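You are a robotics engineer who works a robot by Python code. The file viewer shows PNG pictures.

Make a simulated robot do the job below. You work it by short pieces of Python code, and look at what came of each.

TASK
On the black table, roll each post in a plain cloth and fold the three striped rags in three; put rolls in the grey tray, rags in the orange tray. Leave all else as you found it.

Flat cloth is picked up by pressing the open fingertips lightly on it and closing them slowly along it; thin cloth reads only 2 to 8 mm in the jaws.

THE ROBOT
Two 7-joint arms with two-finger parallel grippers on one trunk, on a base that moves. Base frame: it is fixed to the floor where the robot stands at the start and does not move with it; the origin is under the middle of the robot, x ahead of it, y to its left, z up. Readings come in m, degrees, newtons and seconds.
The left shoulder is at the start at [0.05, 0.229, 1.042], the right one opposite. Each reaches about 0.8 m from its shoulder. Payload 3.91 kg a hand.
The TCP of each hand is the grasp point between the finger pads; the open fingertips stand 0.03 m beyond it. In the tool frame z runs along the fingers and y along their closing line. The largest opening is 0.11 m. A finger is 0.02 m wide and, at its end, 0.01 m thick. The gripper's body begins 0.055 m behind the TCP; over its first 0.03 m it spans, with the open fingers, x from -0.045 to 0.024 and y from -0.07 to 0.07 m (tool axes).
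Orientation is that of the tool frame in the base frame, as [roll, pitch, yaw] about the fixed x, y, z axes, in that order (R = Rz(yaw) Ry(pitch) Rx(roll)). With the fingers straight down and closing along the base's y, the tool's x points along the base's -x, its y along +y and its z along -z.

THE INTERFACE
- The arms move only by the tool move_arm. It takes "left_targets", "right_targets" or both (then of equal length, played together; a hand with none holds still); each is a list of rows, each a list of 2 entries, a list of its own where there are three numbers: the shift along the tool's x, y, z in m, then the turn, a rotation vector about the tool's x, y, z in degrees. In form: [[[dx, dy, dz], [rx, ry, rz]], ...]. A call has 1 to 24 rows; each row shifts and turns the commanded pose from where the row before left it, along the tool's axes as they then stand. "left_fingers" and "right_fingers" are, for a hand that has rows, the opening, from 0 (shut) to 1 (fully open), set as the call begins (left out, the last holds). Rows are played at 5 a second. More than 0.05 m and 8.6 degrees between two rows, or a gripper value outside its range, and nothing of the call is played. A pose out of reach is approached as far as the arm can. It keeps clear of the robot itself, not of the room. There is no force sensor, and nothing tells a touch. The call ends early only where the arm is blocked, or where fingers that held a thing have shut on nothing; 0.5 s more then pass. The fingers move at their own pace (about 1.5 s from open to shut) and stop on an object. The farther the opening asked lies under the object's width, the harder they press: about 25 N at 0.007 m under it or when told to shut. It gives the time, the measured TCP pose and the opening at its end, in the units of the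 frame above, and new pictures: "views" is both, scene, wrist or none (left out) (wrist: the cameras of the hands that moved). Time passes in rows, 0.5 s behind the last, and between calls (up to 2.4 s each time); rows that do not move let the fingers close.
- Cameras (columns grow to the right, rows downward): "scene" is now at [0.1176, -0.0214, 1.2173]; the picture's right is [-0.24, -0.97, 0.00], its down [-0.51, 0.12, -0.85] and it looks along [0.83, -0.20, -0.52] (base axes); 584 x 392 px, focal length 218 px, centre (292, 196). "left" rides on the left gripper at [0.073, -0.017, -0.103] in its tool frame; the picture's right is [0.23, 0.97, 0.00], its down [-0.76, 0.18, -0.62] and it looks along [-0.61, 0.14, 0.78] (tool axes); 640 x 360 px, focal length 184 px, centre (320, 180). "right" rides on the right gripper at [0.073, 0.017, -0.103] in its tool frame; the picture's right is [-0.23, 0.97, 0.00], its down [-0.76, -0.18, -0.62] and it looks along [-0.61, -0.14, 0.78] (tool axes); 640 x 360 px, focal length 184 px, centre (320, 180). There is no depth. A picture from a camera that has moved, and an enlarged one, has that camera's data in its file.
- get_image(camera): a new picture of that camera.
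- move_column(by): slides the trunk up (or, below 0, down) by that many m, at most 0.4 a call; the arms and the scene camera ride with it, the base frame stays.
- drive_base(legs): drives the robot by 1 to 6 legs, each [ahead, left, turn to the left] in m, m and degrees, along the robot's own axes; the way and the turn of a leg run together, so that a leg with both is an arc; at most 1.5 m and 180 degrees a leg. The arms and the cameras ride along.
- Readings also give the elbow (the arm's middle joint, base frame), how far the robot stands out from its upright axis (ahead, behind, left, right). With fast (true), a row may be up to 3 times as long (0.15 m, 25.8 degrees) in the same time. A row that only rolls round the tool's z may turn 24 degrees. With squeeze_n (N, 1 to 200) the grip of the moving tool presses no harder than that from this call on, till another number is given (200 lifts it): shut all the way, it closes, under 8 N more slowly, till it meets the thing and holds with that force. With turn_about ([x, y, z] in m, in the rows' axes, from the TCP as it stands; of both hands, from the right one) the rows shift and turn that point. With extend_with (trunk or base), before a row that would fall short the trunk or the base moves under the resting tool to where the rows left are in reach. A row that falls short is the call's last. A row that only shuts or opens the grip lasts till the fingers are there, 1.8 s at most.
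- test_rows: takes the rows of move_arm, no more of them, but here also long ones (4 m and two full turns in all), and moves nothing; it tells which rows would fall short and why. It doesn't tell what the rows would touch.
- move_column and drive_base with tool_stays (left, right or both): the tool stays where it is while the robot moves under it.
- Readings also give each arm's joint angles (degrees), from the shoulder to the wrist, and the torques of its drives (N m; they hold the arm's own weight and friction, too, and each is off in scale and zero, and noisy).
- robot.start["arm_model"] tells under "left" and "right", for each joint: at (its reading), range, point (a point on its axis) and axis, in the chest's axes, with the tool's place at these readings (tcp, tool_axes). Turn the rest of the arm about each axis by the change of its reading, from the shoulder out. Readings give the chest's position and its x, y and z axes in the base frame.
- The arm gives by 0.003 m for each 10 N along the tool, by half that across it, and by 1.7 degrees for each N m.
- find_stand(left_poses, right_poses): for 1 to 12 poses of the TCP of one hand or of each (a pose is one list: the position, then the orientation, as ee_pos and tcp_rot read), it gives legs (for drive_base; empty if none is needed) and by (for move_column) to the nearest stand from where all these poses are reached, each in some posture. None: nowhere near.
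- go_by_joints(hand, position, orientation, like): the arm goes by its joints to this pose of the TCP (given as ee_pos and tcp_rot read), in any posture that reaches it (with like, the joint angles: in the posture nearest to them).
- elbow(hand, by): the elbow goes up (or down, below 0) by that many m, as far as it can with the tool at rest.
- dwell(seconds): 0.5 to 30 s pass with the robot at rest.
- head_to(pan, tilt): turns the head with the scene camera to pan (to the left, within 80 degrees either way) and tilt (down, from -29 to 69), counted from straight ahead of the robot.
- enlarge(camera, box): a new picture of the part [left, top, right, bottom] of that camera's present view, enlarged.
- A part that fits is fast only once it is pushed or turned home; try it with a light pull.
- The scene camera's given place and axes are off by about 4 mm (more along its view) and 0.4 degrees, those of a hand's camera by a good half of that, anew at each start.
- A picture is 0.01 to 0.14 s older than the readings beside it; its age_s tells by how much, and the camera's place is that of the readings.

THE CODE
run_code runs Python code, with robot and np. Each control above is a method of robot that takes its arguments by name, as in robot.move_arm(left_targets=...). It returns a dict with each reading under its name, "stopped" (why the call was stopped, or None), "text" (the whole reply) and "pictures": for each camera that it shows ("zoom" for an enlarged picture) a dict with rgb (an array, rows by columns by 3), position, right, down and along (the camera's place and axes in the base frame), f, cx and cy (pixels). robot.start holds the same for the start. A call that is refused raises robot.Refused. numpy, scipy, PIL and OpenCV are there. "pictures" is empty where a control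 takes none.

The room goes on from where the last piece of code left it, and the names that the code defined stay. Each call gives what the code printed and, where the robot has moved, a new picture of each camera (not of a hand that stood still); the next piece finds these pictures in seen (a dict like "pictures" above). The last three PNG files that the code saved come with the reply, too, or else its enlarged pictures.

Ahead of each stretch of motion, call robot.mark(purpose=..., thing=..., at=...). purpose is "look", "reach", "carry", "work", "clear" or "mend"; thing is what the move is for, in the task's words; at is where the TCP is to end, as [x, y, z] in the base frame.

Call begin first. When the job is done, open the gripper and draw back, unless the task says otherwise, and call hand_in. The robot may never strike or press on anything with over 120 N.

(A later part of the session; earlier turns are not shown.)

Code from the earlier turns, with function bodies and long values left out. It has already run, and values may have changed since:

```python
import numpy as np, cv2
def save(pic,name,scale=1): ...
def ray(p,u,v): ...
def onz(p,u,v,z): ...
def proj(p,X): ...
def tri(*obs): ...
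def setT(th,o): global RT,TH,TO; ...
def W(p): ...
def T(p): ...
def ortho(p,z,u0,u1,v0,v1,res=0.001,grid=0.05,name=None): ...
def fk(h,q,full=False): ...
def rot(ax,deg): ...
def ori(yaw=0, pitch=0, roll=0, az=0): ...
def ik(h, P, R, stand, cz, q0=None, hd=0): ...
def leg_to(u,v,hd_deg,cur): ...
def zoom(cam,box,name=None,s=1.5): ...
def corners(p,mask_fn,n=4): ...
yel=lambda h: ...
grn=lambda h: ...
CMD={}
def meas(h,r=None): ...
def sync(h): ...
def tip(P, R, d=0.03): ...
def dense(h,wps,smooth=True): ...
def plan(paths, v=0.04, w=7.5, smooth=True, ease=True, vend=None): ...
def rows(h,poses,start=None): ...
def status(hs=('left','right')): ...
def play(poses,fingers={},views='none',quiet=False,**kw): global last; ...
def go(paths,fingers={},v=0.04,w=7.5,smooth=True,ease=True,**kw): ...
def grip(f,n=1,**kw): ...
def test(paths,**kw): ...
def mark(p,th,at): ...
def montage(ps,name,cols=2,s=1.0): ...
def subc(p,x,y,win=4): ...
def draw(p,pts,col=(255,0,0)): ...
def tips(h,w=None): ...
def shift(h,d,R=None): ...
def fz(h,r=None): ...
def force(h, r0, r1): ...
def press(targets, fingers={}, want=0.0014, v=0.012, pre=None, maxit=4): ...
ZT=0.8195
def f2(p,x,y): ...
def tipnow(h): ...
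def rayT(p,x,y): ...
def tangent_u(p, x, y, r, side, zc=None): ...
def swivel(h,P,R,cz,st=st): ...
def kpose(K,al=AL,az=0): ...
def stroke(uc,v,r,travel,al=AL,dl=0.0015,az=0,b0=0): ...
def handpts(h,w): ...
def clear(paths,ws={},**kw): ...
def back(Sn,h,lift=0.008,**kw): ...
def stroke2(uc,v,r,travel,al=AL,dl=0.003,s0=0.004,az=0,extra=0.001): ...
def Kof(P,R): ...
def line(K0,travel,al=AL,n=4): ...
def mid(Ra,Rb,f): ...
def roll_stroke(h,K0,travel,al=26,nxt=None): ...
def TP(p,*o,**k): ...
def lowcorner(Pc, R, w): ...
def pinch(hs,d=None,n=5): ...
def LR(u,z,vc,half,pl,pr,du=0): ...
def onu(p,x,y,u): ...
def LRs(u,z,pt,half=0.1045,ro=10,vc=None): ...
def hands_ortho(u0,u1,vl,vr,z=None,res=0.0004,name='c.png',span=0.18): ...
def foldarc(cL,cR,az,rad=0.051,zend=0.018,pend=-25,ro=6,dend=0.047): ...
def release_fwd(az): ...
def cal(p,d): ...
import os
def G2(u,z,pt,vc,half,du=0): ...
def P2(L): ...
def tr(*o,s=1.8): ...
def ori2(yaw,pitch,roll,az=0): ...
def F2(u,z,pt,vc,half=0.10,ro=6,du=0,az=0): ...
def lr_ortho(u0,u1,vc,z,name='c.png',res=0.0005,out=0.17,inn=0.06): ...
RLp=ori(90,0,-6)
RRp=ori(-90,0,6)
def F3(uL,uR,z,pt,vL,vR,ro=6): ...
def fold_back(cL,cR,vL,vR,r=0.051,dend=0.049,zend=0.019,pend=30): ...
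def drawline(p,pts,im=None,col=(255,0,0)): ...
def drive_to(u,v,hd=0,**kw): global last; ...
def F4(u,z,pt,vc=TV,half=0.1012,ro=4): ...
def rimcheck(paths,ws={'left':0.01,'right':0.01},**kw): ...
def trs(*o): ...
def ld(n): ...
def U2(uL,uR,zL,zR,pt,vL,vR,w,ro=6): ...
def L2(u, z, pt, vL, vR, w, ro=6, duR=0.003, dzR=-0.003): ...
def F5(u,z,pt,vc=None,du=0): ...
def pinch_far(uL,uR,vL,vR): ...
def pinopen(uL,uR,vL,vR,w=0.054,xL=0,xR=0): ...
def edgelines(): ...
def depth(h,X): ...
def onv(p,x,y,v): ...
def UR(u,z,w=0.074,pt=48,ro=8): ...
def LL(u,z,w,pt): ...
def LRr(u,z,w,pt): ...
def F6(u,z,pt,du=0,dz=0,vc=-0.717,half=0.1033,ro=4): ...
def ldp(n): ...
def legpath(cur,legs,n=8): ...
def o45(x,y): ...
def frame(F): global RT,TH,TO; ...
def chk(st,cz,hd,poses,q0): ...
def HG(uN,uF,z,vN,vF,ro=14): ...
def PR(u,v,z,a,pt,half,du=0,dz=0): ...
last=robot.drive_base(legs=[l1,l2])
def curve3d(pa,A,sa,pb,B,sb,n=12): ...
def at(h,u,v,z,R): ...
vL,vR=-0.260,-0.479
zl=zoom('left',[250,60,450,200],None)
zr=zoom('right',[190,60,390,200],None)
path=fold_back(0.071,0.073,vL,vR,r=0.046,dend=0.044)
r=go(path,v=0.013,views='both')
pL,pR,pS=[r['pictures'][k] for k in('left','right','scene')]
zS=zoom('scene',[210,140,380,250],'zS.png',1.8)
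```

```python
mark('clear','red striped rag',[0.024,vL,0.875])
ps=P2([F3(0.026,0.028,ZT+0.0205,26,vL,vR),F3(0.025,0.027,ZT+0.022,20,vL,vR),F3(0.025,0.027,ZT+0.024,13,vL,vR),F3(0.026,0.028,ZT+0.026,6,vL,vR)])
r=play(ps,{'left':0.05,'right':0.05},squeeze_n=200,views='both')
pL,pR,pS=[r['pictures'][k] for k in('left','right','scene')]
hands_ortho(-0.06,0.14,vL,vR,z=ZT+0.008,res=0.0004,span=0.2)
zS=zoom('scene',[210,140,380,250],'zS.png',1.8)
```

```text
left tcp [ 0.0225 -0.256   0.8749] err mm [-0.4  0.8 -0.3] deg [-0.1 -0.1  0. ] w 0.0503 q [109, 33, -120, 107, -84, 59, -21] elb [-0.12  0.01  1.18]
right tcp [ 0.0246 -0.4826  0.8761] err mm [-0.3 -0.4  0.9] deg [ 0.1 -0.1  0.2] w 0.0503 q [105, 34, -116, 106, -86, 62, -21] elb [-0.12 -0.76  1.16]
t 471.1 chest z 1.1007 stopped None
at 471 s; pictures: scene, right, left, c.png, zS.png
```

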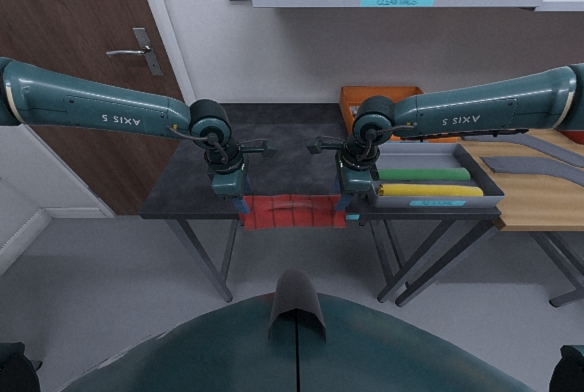

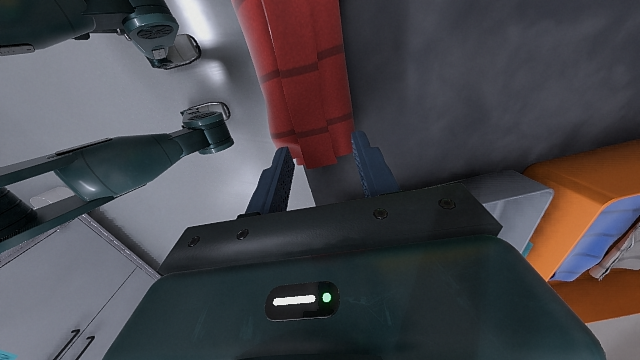

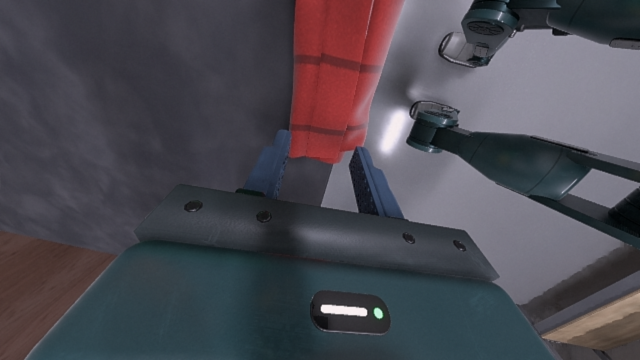

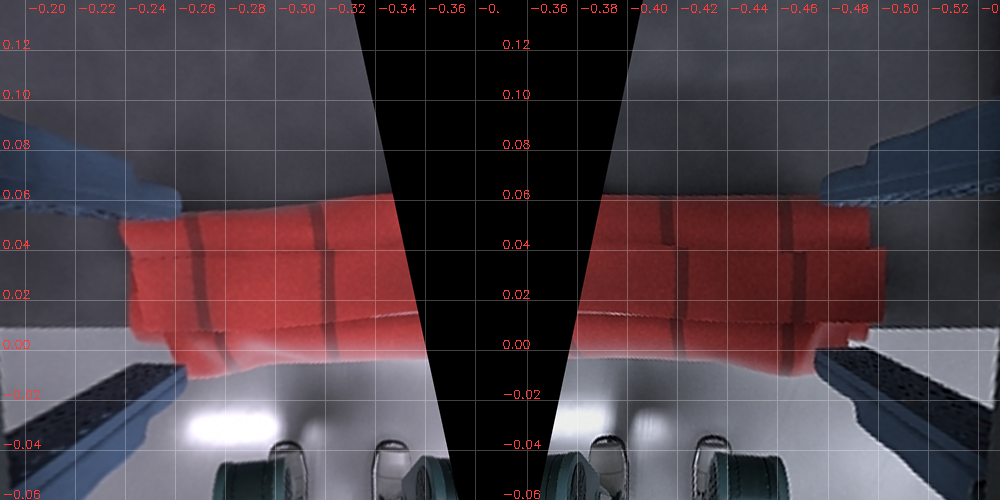

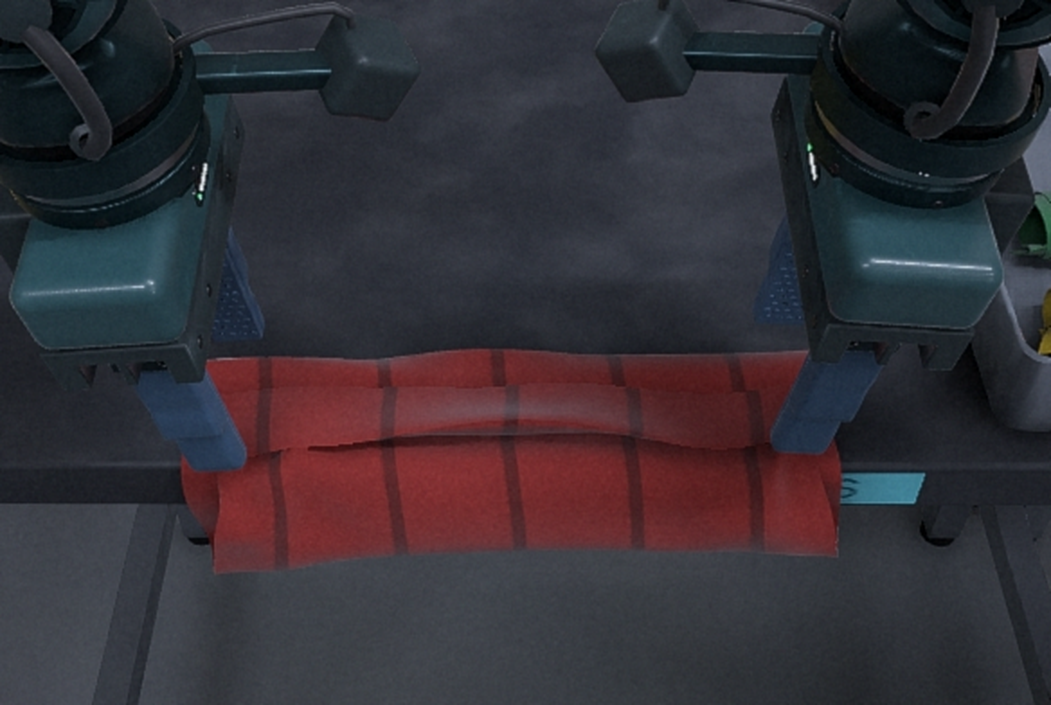

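```python
zl=zoom('left',[255,60,415,180],'zl.png',1.5)
zr=zoom('right',[230,60,390,180],'zr.png',1.5)
zS=zoom('scene',[232,185,356,240],'zS.png',2)
```

```text
at 471 s; pictures: zl.png, zr.png, zS.png
```

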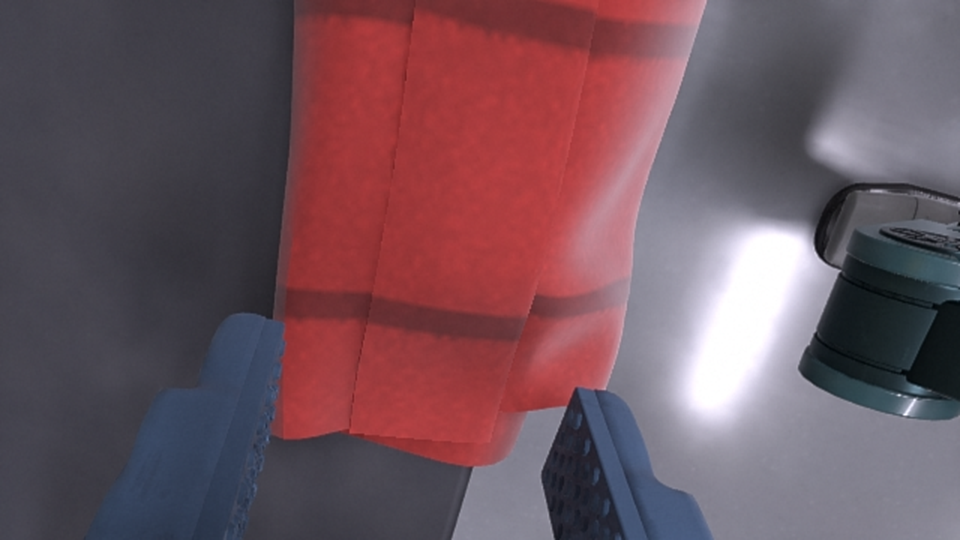

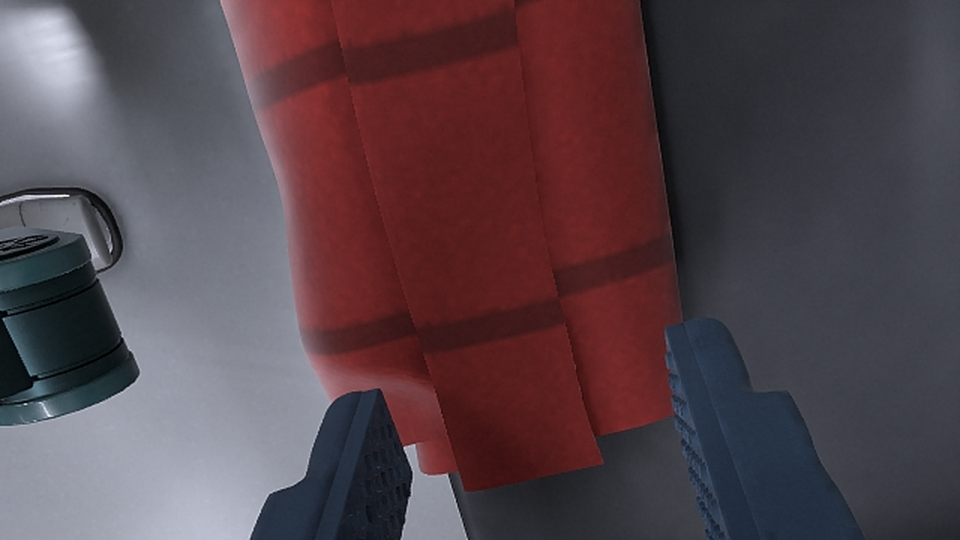

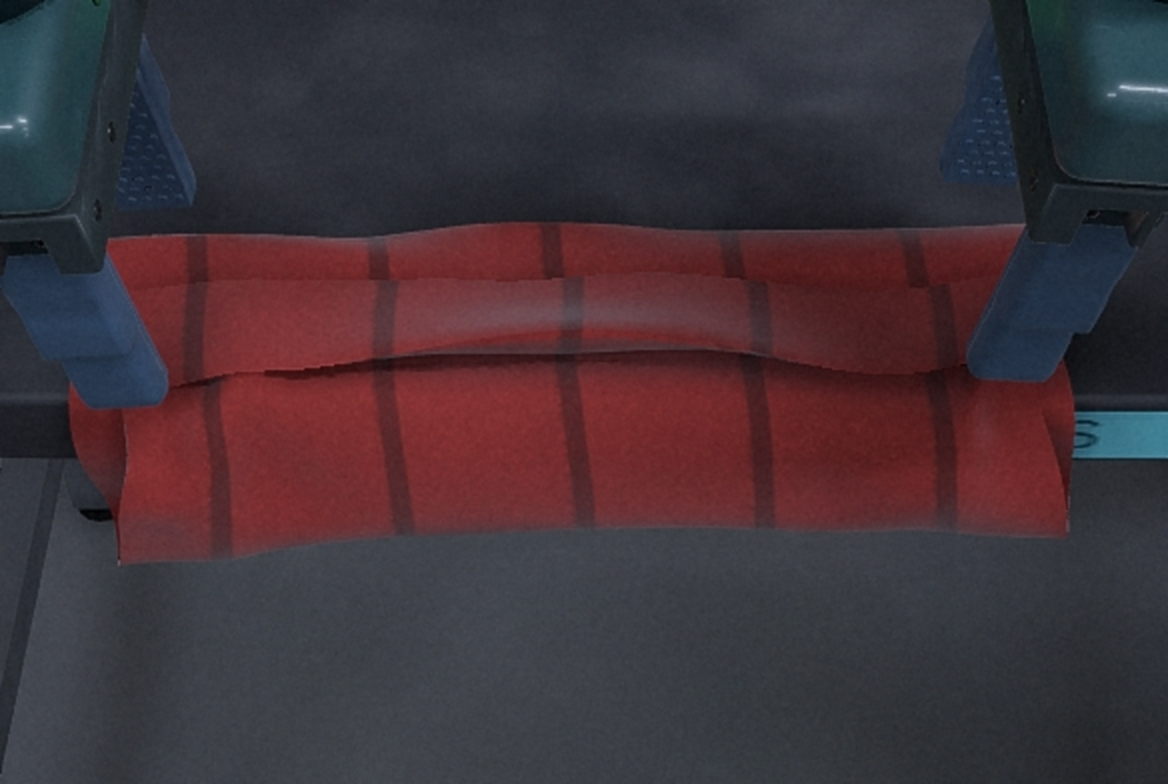

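```python
for nm,x,y,v in(('L',120,564,-0.2485),('R',1066,537,-0.5001)):
    for dv in(-0.002,0,0.002): print(nm,np.round(onv(zS,x/2,y/2,v+dv),4))
print('hem fold s1',trs((zl,522,328,1.5),(zS,194,384,2)))
print('hem free s1',trs((zl,370,310,1.5),(zS,197,283,2)))
print('hem fold s5',trs((zr,420,341,1.5),(zS,946,372,2)))
print('hem free s5',trs((zr,561,311,1.5),(zS,938,286,2)))
print('hem fold s2',trs((zl,591,37,1.5),(zS,381,357,2)))
print('hem fold s4',trs((zr,348,68,1.5),(zS,762,355,2)))
print('crease2 s1',trs((zl,278,302,1.5),(zS,197,236,2)))
print('crease2 s5',trs((zr,674,249,1.5),(zS,910,229,2)))
print('crease2 s2',trs((zl,294,5,1.5),(zS,378,237,2)))
def rayline(p,x,y):
    o,d=ray(p,x,y); o2=T(o); d2=T(o+d)-o2
    return [np.round(o2+d2*(z-o2[2])/d2[2],4).tolist() for z in(0.81,0.80,0.79,0.78)]
print(rayline(zS,222/2,558/2)); print(rayline(zS,947/2,531/2)); print(rayline(zS,585/2,527/2))
print('silh L',rayline(zl,630/1.5,293/1.5)); print('silh R',rayline(zr,303/1.5,340/1.5))
```

```text
L [-0.0126 -0.2505  0.7726]
L [-0.0075 -0.2485  0.7648]
L [-0.0024 -0.2465  0.757 ]
R [-0.0252 -0.5021  0.8048]
R [-0.0298 -0.5001  0.8117]
R [-0.0344 -0.4981  0.8186]
hem fold s1 (array([ 0.0079, -0.2742,  0.827 ]), [0.0015, 0.0015])
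hem free s1 (array([ 0.0365, -0.2725,  0.8344]), [0.0015, 0.0015])
hem fold s5 (array([ 0.0112, -0.4704,  0.8265]), [0.0023, 0.0023])
hem free s5 (array([ 0.0393, -0.4712,  0.8283]), [0.0025, 0.0025])
hem fold s2 (array([ 0.0121, -0.3227,  0.8322]), [0.0019, 0.0019])
hem fold s4 (array([ 0.0133, -0.4225,  0.8321]), [0.0016, 0.0016])
crease2 s1 (array([ 0.053 , -0.2703,  0.8351]), [0.0018, 0.0018])
crease2 s5 (array([ 0.0629, -0.4662,  0.8253]), [0.0029, 0.0029])
crease2 s2 (array([ 0.0599, -0.3173,  0.8256]), [0.0032, 0.0032])
[[-0.0349, -0.2856, 0.81], [-0.0284, -0.2837, 0.8], [-0.0219, -0.2817, 0.79], [-0.0154, -0.2797, 0.78]]
[[-0.0268, -0.4704, 0.81], [-0.0201, -0.4726, 0.8], [-0.0135, -0.4749, 0.79], [-0.0068, -0.4771, 0.78]]
[[-0.0256, -0.3777, 0.81], [-0.0189, -0.3778, 0.8], [-0.0122, -0.3779, 0.79], [-0.0054, -0.3781, 0.78]]
silh L [[-0.0133, -0.2804, 0.81], [-0.0156, -0.2783, 0.8], [-0.0179, -0.2762, 0.79], [-0.0202, -0.2742, 0.78]]
silh R [[-0.0147, -0.4666, 0.81], [-0.0172, -0.4692, 0.8], [-0.0197, -0.4718, 0.79], [-0.0223, -0.4744, 0.78]]
at 471 s; pictures: none, as the robot has not moved
```

```python
mark('work','red striped rag',[0.061,vL,0.853])
ps=P2([F3(0.033,0.035,ZT+0.0265,4,vL,vR),F3(0.041,0.044,ZT+0.0265,2,vL,vR),F3(0.047,0.050,ZT+0.026,0,vL,vR),F3(0.049,0.052,ZT+0.024,0,vL,vR)])
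play(ps,{'left':0.0,'right':0.0},squeeze_n=25,quiet=True)
print(last['left_grip_width'],last['right_grip_width'])
press({'left':([0.049,vL,0.8232],RLp),'right':([0.052,vR,0.8215],RRp)},want=0.0013,v=0.007)
r=play({'left':[shift('left',[s,0,0]) for s in(0.004,0.009,0.012)],'right':[shift('right',[s,0,0]) for s in(0.002,0.005,0.007)]},views='both')
pL,pR,pS=[r['pictures'][k] for k in('left','right','scene')]
hands_ortho(-0.06,0.14,vL,vR,z=ZT+0.006,res=0.0004,span=0.2)
zS=zoom('scene',[232,180,356,240],'zS.png',2)
```

```text
0.0 0.0
{'left': (np.float64(1.4), [0.8, -0.6, -4.0], 0.8246), 'right': (np.float64(2.4), [0.6, -0.2, -4.8], 0.8239)}
left tcp [ 0.0603 -0.2559  0.8543] err mm [-0.7  1.   1.3] deg [-0.1 -0.1  0.1] w 0.0 q [102, 29, -118, 92, -76, 63, -34] elb [-0.11 -0.01  1.15]
right tcp [ 0.0581 -0.482   0.8537] err mm [-0.9  0.2  2.4] deg [0.2 0.  0.2] w 0.0 q [99, 29, -114, 92, -78, 66, -32] elb [-0.1  -0.74  1.14]
t 475.2 chest z 1.1007 stopped None
at 475 s; pictures: scene, right, left, c.png, zS.png
```

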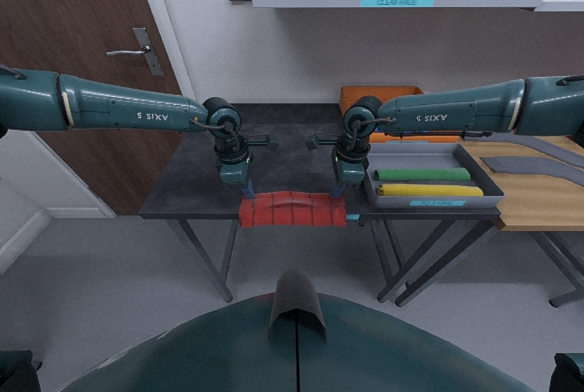

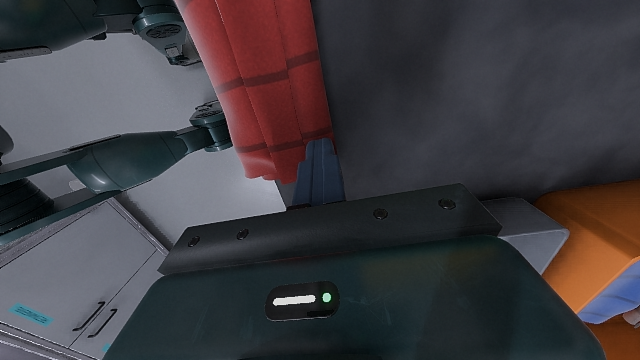

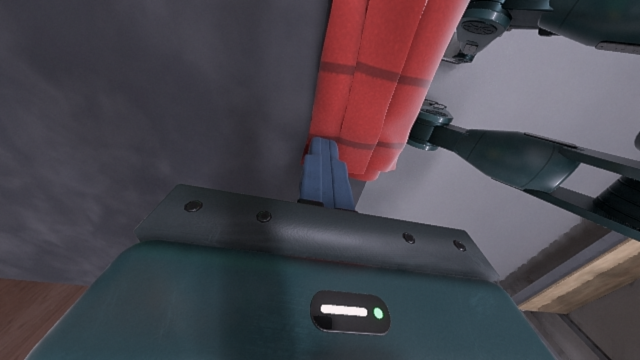

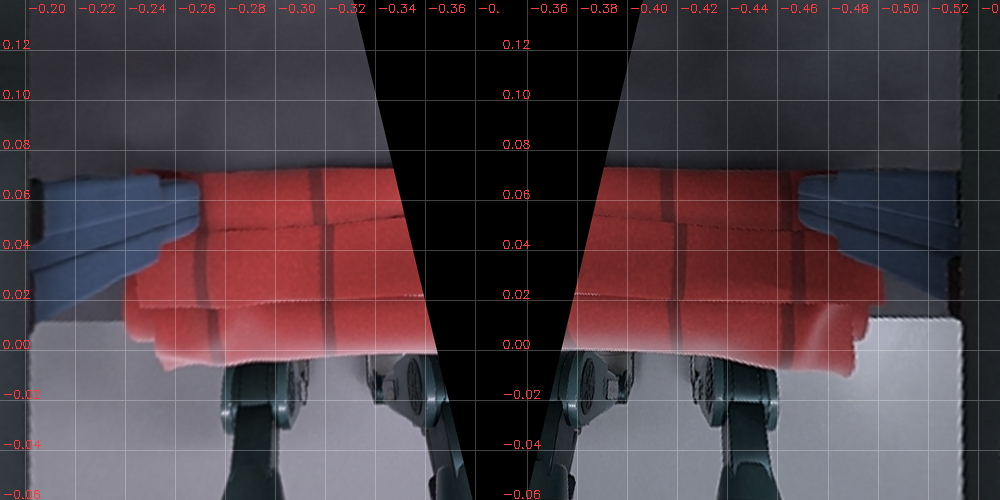

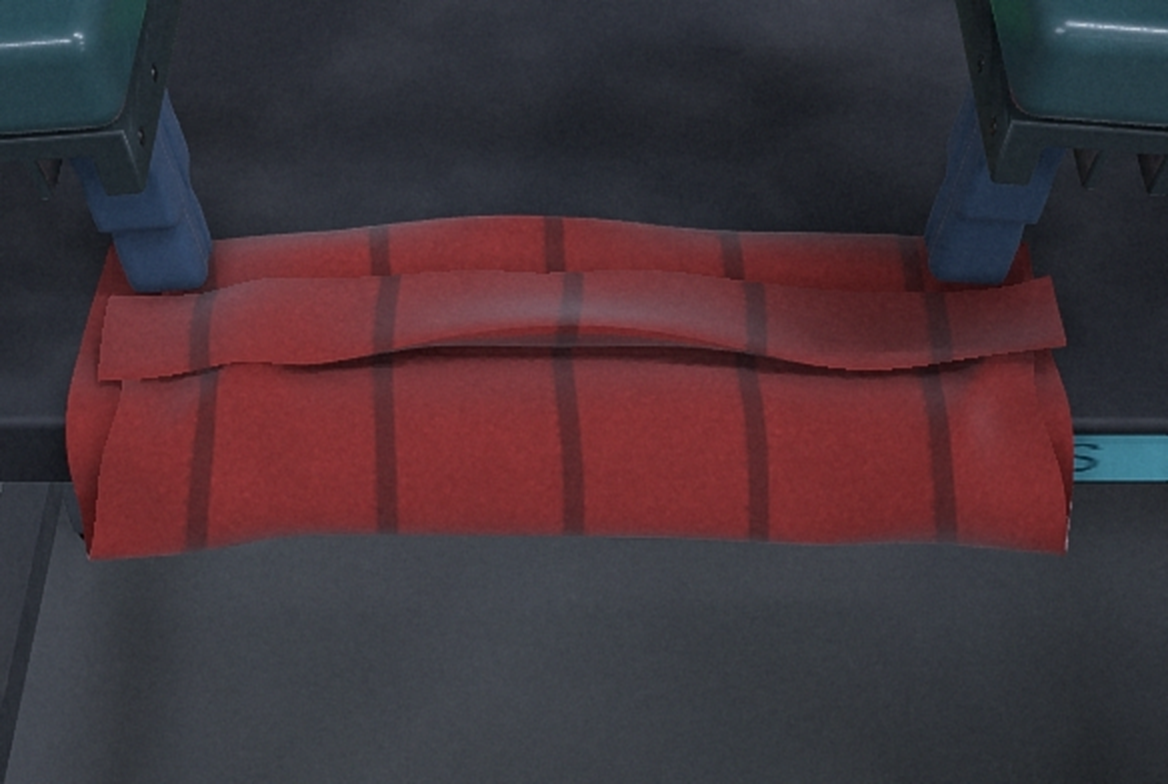

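```python
mark('work','red striped rag',[0.034,vL,0.855])
r=pinopen(0.061,0.059,vL,vR)
pL,pR,pS=[r['pictures'][k] for k in('left','right','scene')]
hands_ortho(-0.06,0.14,vL,vR,z=ZT+0.006,res=0.0004,span=0.2)
zS=zoom('scene',[232,180,356,240],'zS.png',2)
```

```text
left tcp [ 0.0349 -0.2565  0.8551] err mm [-0.2  0.3  1.1] deg [-0.1 -0.2  0. ] w 0.054 q [104, 30, -119, 97, -75, 62, -31] elb [-0.11 -0.    1.16]
right tcp [ 0.0324 -0.4822  0.8532] err mm [-0.7 -0.1  0.9] deg [ 0.3 -0.3  0.1] w 0.054 q [100, 31, -114, 97, -78, 66, -29] elb [-0.11 -0.75  1.14]
t 476.7 chest z 1.1006 stopped None
at 477 s; pictures: scene, right, left, c.png, zS.png
```

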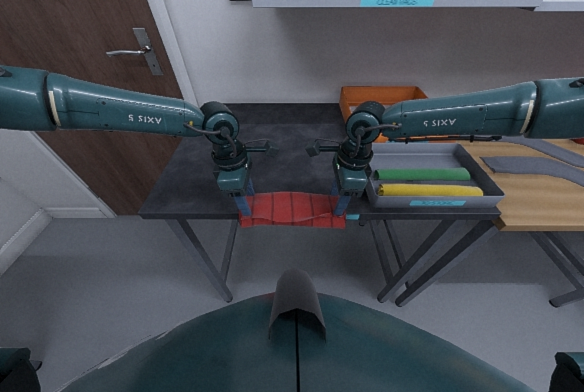

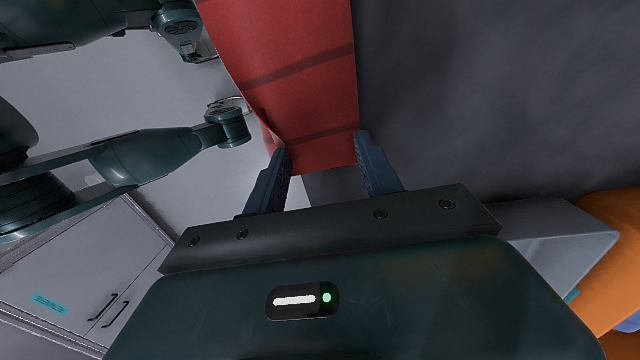

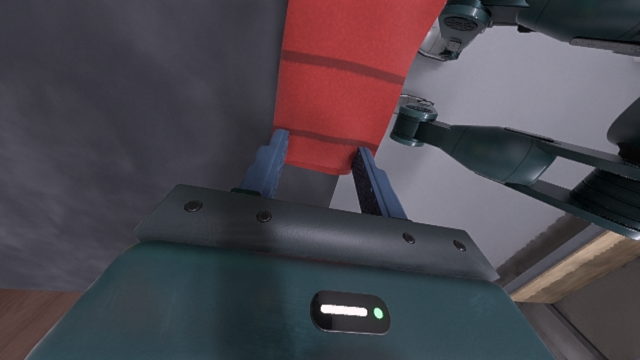

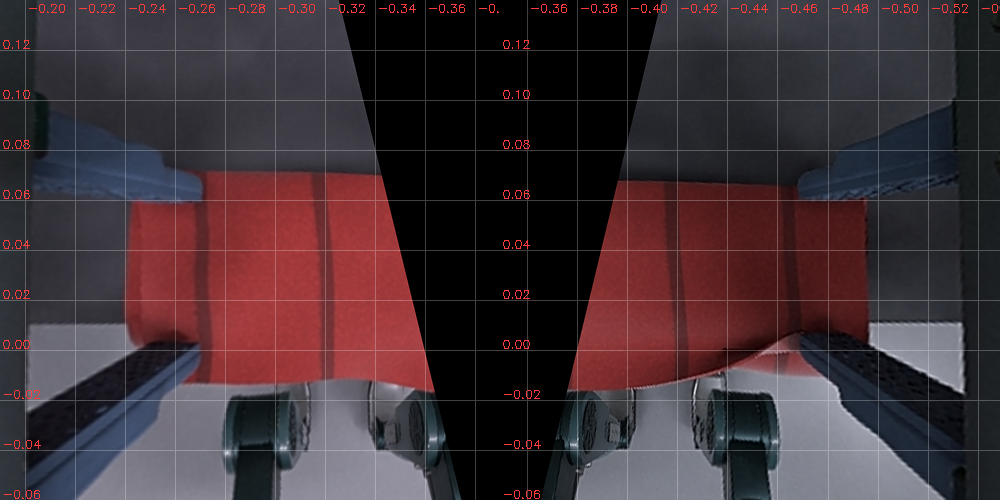

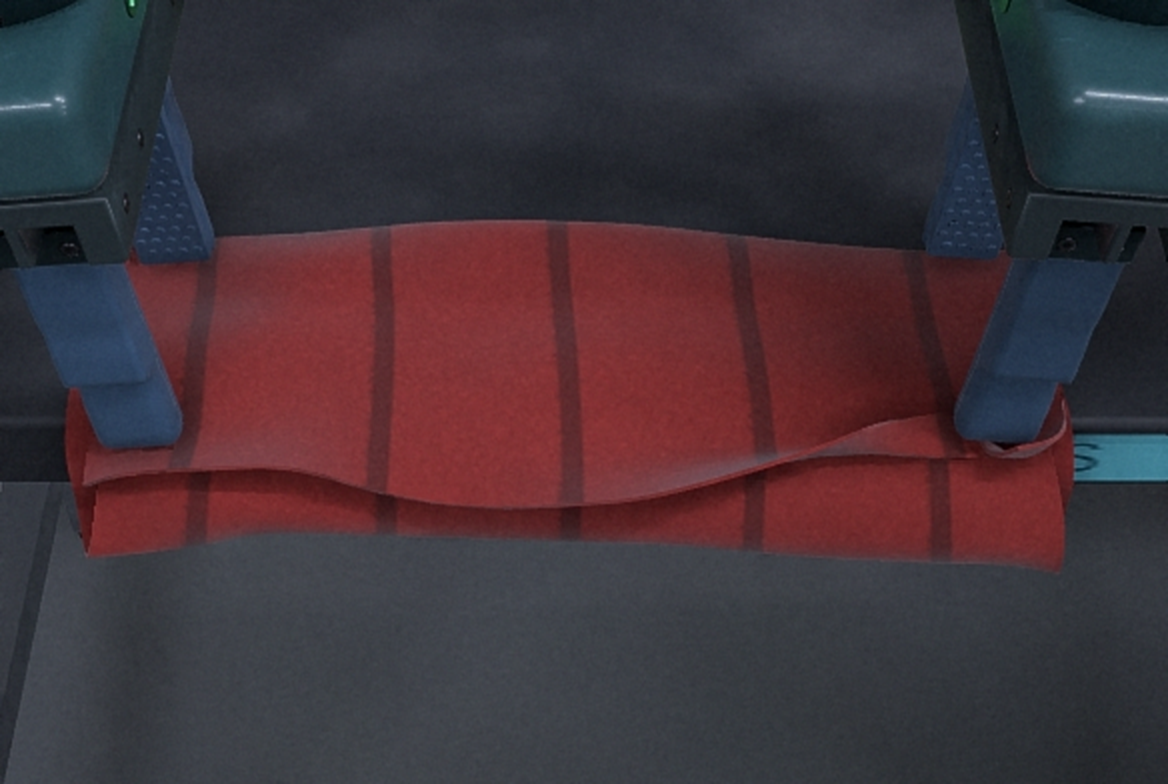

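```python
mark('work','red striped rag',[0.022,vR,0.85])
zf=tipnow('right')[2]-0.027*np.sin(np.radians(2))
out=[]
for w_,pt in((0.066,-0.5),(0.073,1.5),(0.074,3)):
    R=ori2(-90,pt,6); s=w_/2
    out.append((tip([0.059-s*np.cos(np.radians(pt)),vR,zf-s*np.sin(np.radians(pt))],R),R))
r=play({'right':out},{'right':0.074},views='both')
pR,pS=[r['pictures'][k] for k in('right','scene')]
zr=zoom('right',[220,70,400,190],'zr.png',1.5)
zS=zoom('scene',[232,180,356,240],'zS.png',2)
```

```text
right tcp [ 0.0205 -0.4819  0.8496] err mm [0.  0.2 0.2] deg [ 0.3  0.  -0. ] w 0.074 q [102, 33, -117, 104, -85, 61, -22] elb [-0.11 -0.75  1.15]
t 477.8 chest z 1.1016 stopped None
at 478 s; pictures: scene, right, zr.png, zS.png
```

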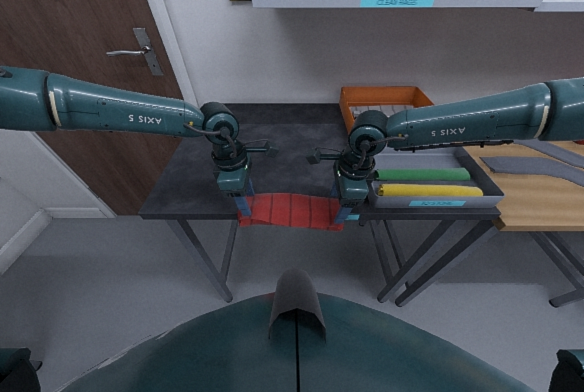

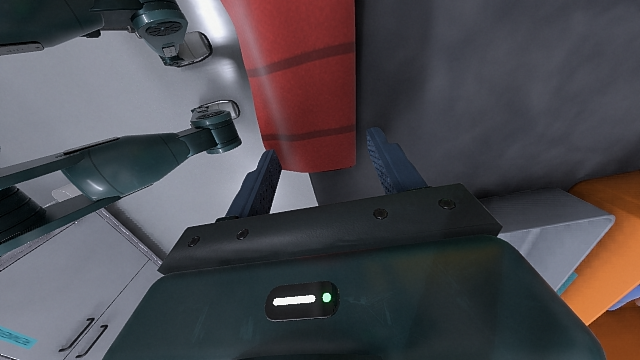

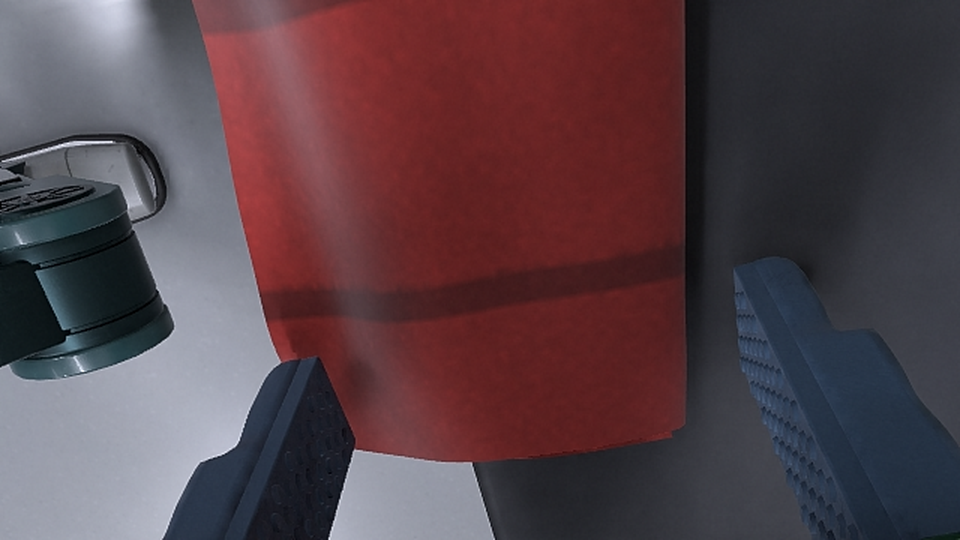

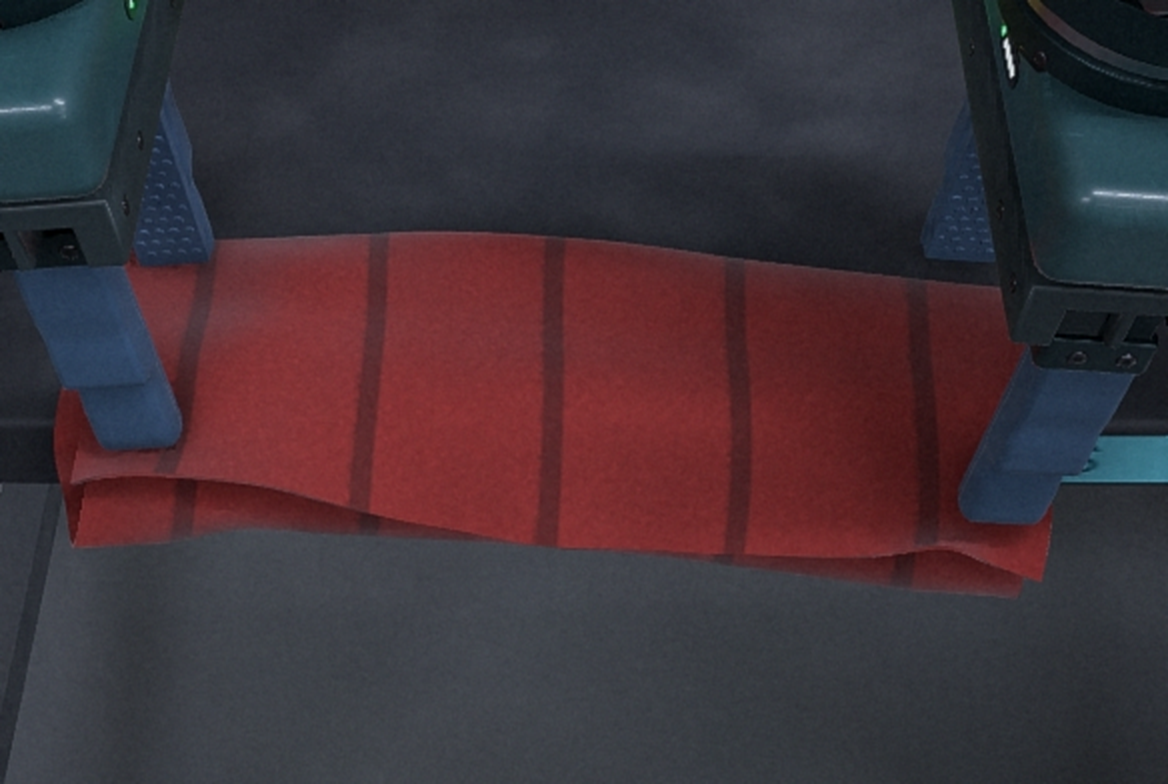

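```python
ortho(pR,ZT+0.006,-0.06,0.12,-0.53,-0.36,res=0.0003,grid=0.02,name='c.png')
print('E2 R corner ray',rayline(zS,1043/2,580/2)); print('crease1 R ray',rayline(zS,1020/2,597/2)); print('silh',rayline(zr,262/1.5,305/1.5)); print('s5 E2',rayline(zS,930/2,544/2)); print('s5 cr',rayline(zS,902/2,585/2))
vR=-0.474
pre=[UR(0.060,0.836,0.088,6,6),UR(0.046,0.839,0.088,20,7),UR(0.037,0.833,0.088,35,8)]
pth={'right':pre+[UR(0.036,0.8215,0.088,38,8),UR(0.057,0.8215,0.088,38,8)]}
test(pth,v=0.014); clear(pth,ws={'right':0.088},v=0.014)
```

```text
E2 R corner ray [[-0.0342, -0.494, 0.81], [-0.0277, -0.4967, 0.8], [-0.0212, -0.4995, 0.79], [-0.0147, -0.5022, 0.78]]
crease1 R ray [[-0.0393, -0.4874, 0.81], [-0.0329, -0.49, 0.8], [-0.0265, -0.4926, 0.79], [-0.0201, -0.4952, 0.78]]
silh [[-0.0225, -0.4597, 0.81], [-0.0262, -0.4623, 0.8], [-0.0298, -0.4649, 0.79], [-0.0335, -0.4675, 0.78]]
s5 E2 [[-0.0233, -0.4666, 0.81], [-0.0165, -0.4687, 0.8], [-0.0097, -0.4708, 0.79], [-0.003, -0.4729, 0.78]]
s5 cr [[-0.0357, -0.458, 0.81], [-0.0292, -0.4599, 0.8], [-0.0227, -0.4618, 0.79], [-0.0163, -0.4638, 0.78]]
9 rows: every row is in reach
right lowest tip 0.760 body 0.815 highest under shelf None max u 0.083
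rows 9 hand gap 0.041
at 478 s; pictures: scene, c.png
```

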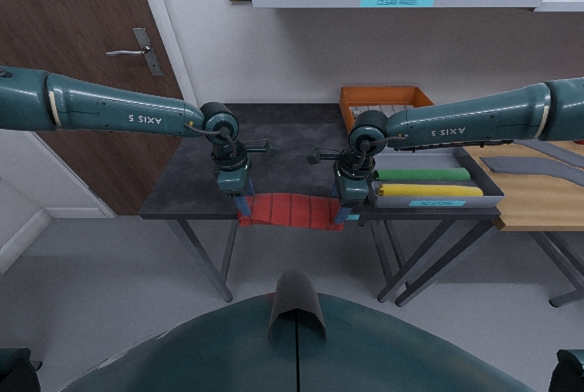

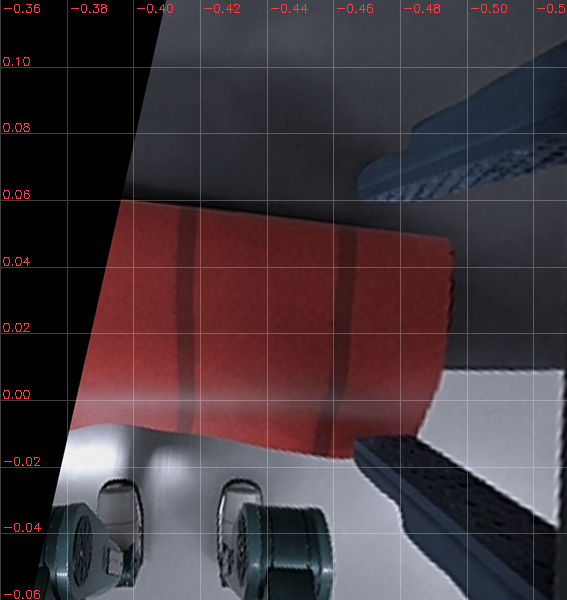

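```python
mark('mend','red striped rag',[0.004,vR,0.818])
P,R=UR(0.037,0.8215,0.088,38,8)
press({'right':(P+R[:,2]*0.03,R)},fingers={'right':0.088},want=0.0013,v=0.012,pre={'right':pre})
r=play({'right':[shift('right',[s,0,0]) for s in(0.004,0.010,0.016,0.019)]},views='both')
pR,pS=[r['pictures'][k] for k in('right','scene')]
zr=zoom('right',[200,50,420,200],'zr.png',1.5)
zS=zoom('scene',[232,180,356,240],'zS.png',2)
ortho(pR,ZT+0.006,-0.06,0.12,-0.53,-0.36,res=0.0003,grid=0.02,name='c.png')
```

```text
{'right': (np.float64(1.3), [-3.0, 0.5, -4.5], 0.7957)}
right tcp [ 0.0024 -0.4781  0.8186] err mm [-0.6  0.   0.8] deg [-0.   0.1  0.2] w 0.088 q [96, 35, -125, 126, -150, 62, 22] elb [-0.12 -0.77  1.12]
t 481.2 chest z 1.1007 stopped None
at 481 s; pictures: scene, right, zr.png, zS.png, c.png
```

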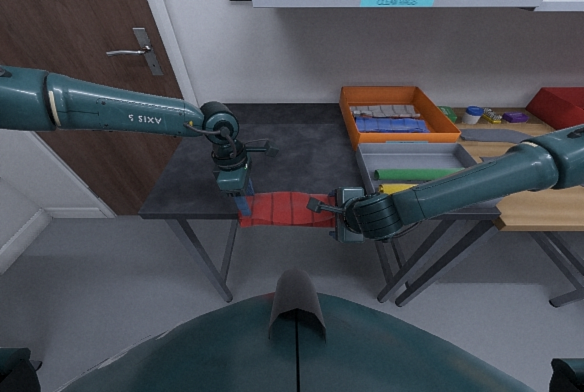

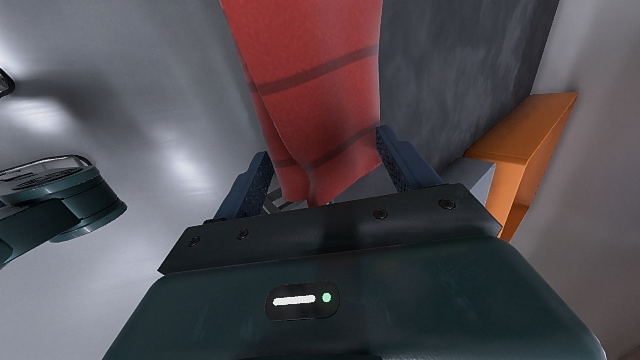

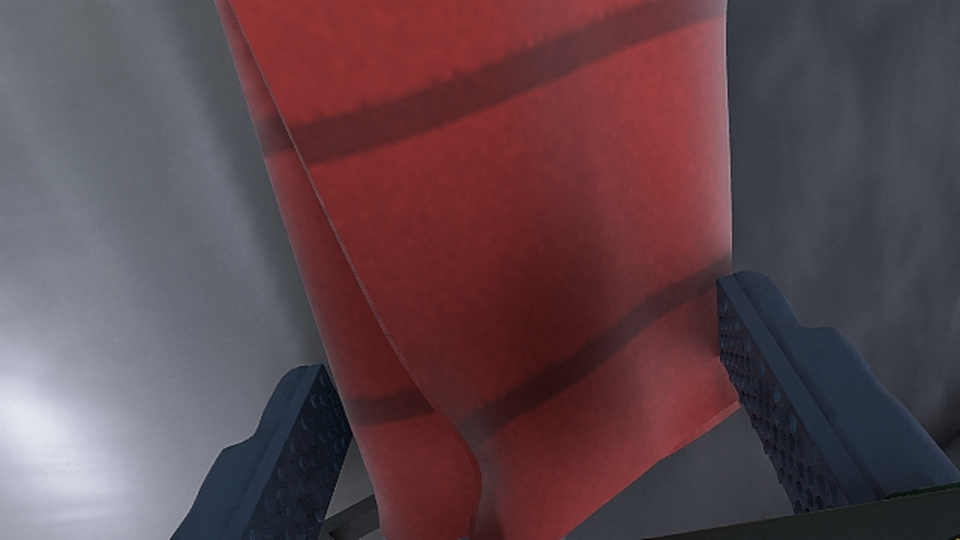

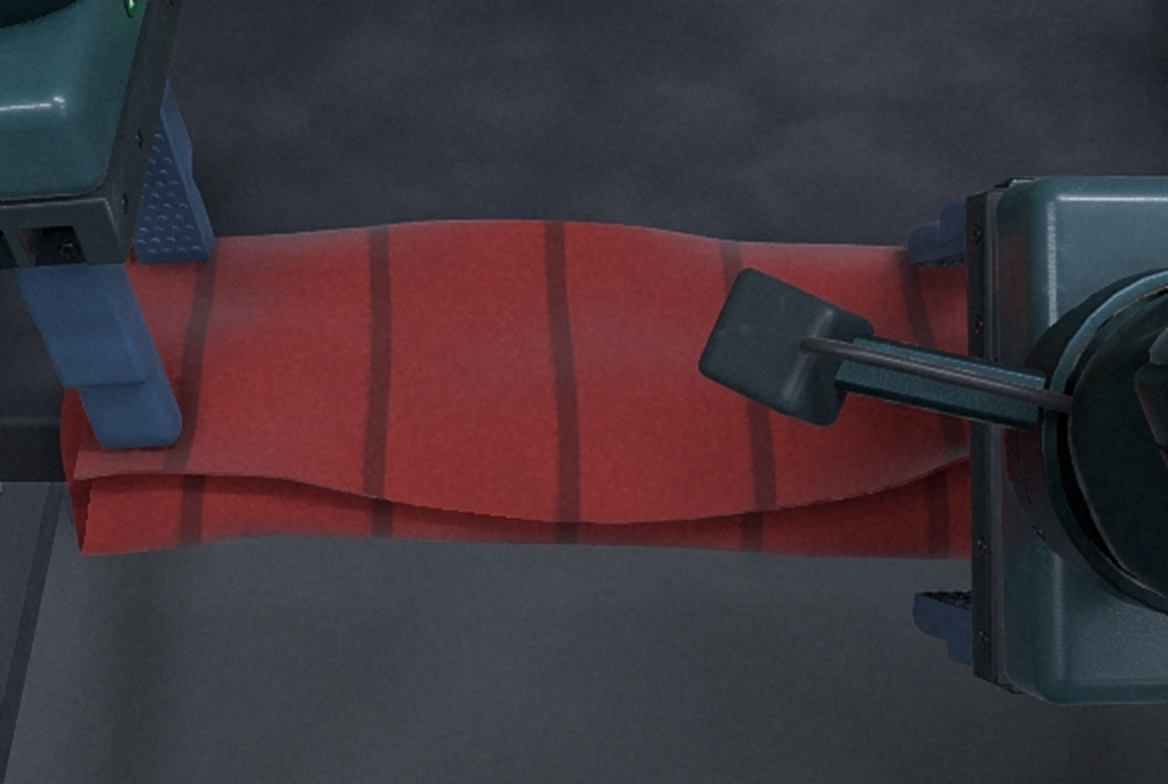

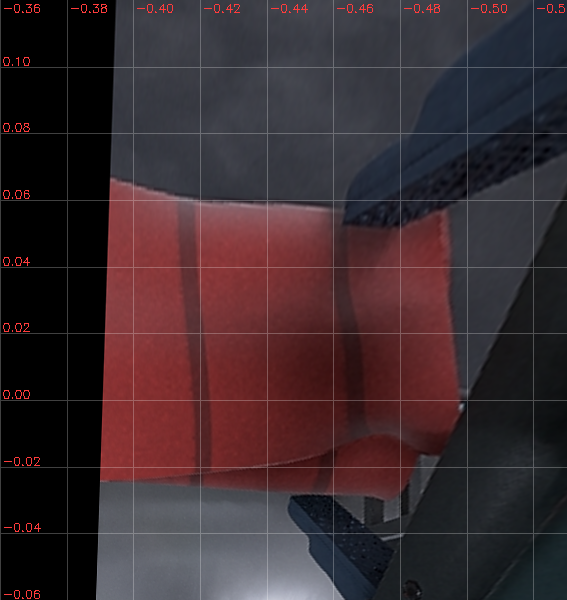

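```python
vL=-0.269
def UL(u,z,w,pt,ro=8): return U2(u,u,z,z,pt,vL,vR,w,ro)[0]
Rl=ori2(90,2,-6)
lift={'left':[(tip([0.033,-0.261,0.840],Rl),Rl),UL(0.058,0.850,0.088,9,7)]}
pl=[UL(0.050,0.848,0.088,20,7),UL(0.041,0.842,0.088,33),LL(-0.022,0.780,0.088,40),LL(0.001,0.779,0.088,42)]
pr=[CMD['right'],CMD['right'],UR(0.056,0.828,0.088,39),LRr(0.001,0.779,0.088,42)]
sc=[(-0.002,0.797,46),(-0.001,0.813,48),(0.006,0.8245,48)]
pl+=[LL(u,z,0.088,p) for u,z,p in sc]; pr+=[LRr(u,z,0.088,p) for u,z,p in sc]
full={'left':lift['left']+pl,'right':[CMD['right']]*2+pr}
test(full,v=0.012); clear(full,ws={'left':0.088,'right':0.088},v=0.012)
print(robot.start['arm_model']['left'])
```

```text
15 rows: every row is in reach
left lowest tip 0.771 body 0.822 highest under shelf None max u 0.105
right lowest tip 0.760 body 0.815 highest under shelf None max u 0.075
rows 15 hand gap 0.039
{'at': [113.14, 26.4, -89.13, 98.59, -67.18, 97.76, -105.74], 'range': [[-66.0, 170.0], [-23.0, 147.0], [-147.0, 147.0], [2.0, 144.0], [-164.0, 164.0], [-115.0, 115.0], [-172.0, 172.0]], 'point': [[0.05, 0.1646, 0.0], [0.05, 0.229, 0.0], [0.1266, 0.2704, 0.0327], [0.3134, 0.3489, 0.1129], [0.3573, 0.2637, 0.1333], [0.4135, 0.0695, 0.1606], [0.413, 0.0694, 0.1056]], 'axis': [[0.0, -1.0, 0.0], [-0.3929, 0.0, 0.9196], [-0.8236, -0.4447, -0.352], [0.3991, -0.0136, -0.9168], [-0.2753, 0.952, -0.134], [0.9609, 0.2767, -0.0088], [0.0087, 0.0014, 1.0]], 'slides': [False, False, False, False, False, False, False], 'tcp': [0.4118, 0.0692, -0.0294], 'tool_axes': [[-0.9999, -0.0057, 0.0087], [-0.0057, 1.0, -0.0014], [-0.0087, -0.0014, -1.0]]}
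at 481 s; pictures: scene
```

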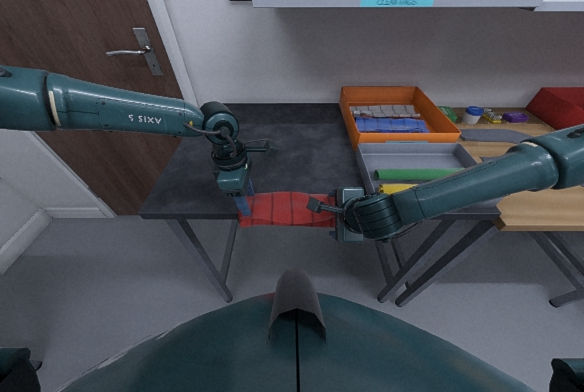

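```python
mark('reach','red striped rag',[-0.005,vL,0.83])
go(lift,v=0.013,ease=False,quiet=True)
r=go({'left':pl[:3]},{'left':0.088},v=0.014,views='both')
pL,pS=[r['pictures'][k] for k in('left','scene')]
zl=zoom('left',[220,50,440,200],'zl.png',1.5)
zS=zoom('scene',[232,180,356,240],'zS.png',2)
ortho(pL,ZT+0.006,-0.06,0.12,-0.38,-0.21,res=0.0003,grid=0.02,name='c.png')
```

```text
left tcp [-0.0076 -0.2643  0.8308] err mm [-0.2  0.6 -0.2] deg [ 0.  -0.  -0.1] w 0.088 q [98, 35, -127, 129, -152, 64, 25] elb [-0.12  0.02  1.12]
t 483.9 chest z 1.1001 stopped None
at 484 s; pictures: scene, left, zl.png, zS.png, c.png
```

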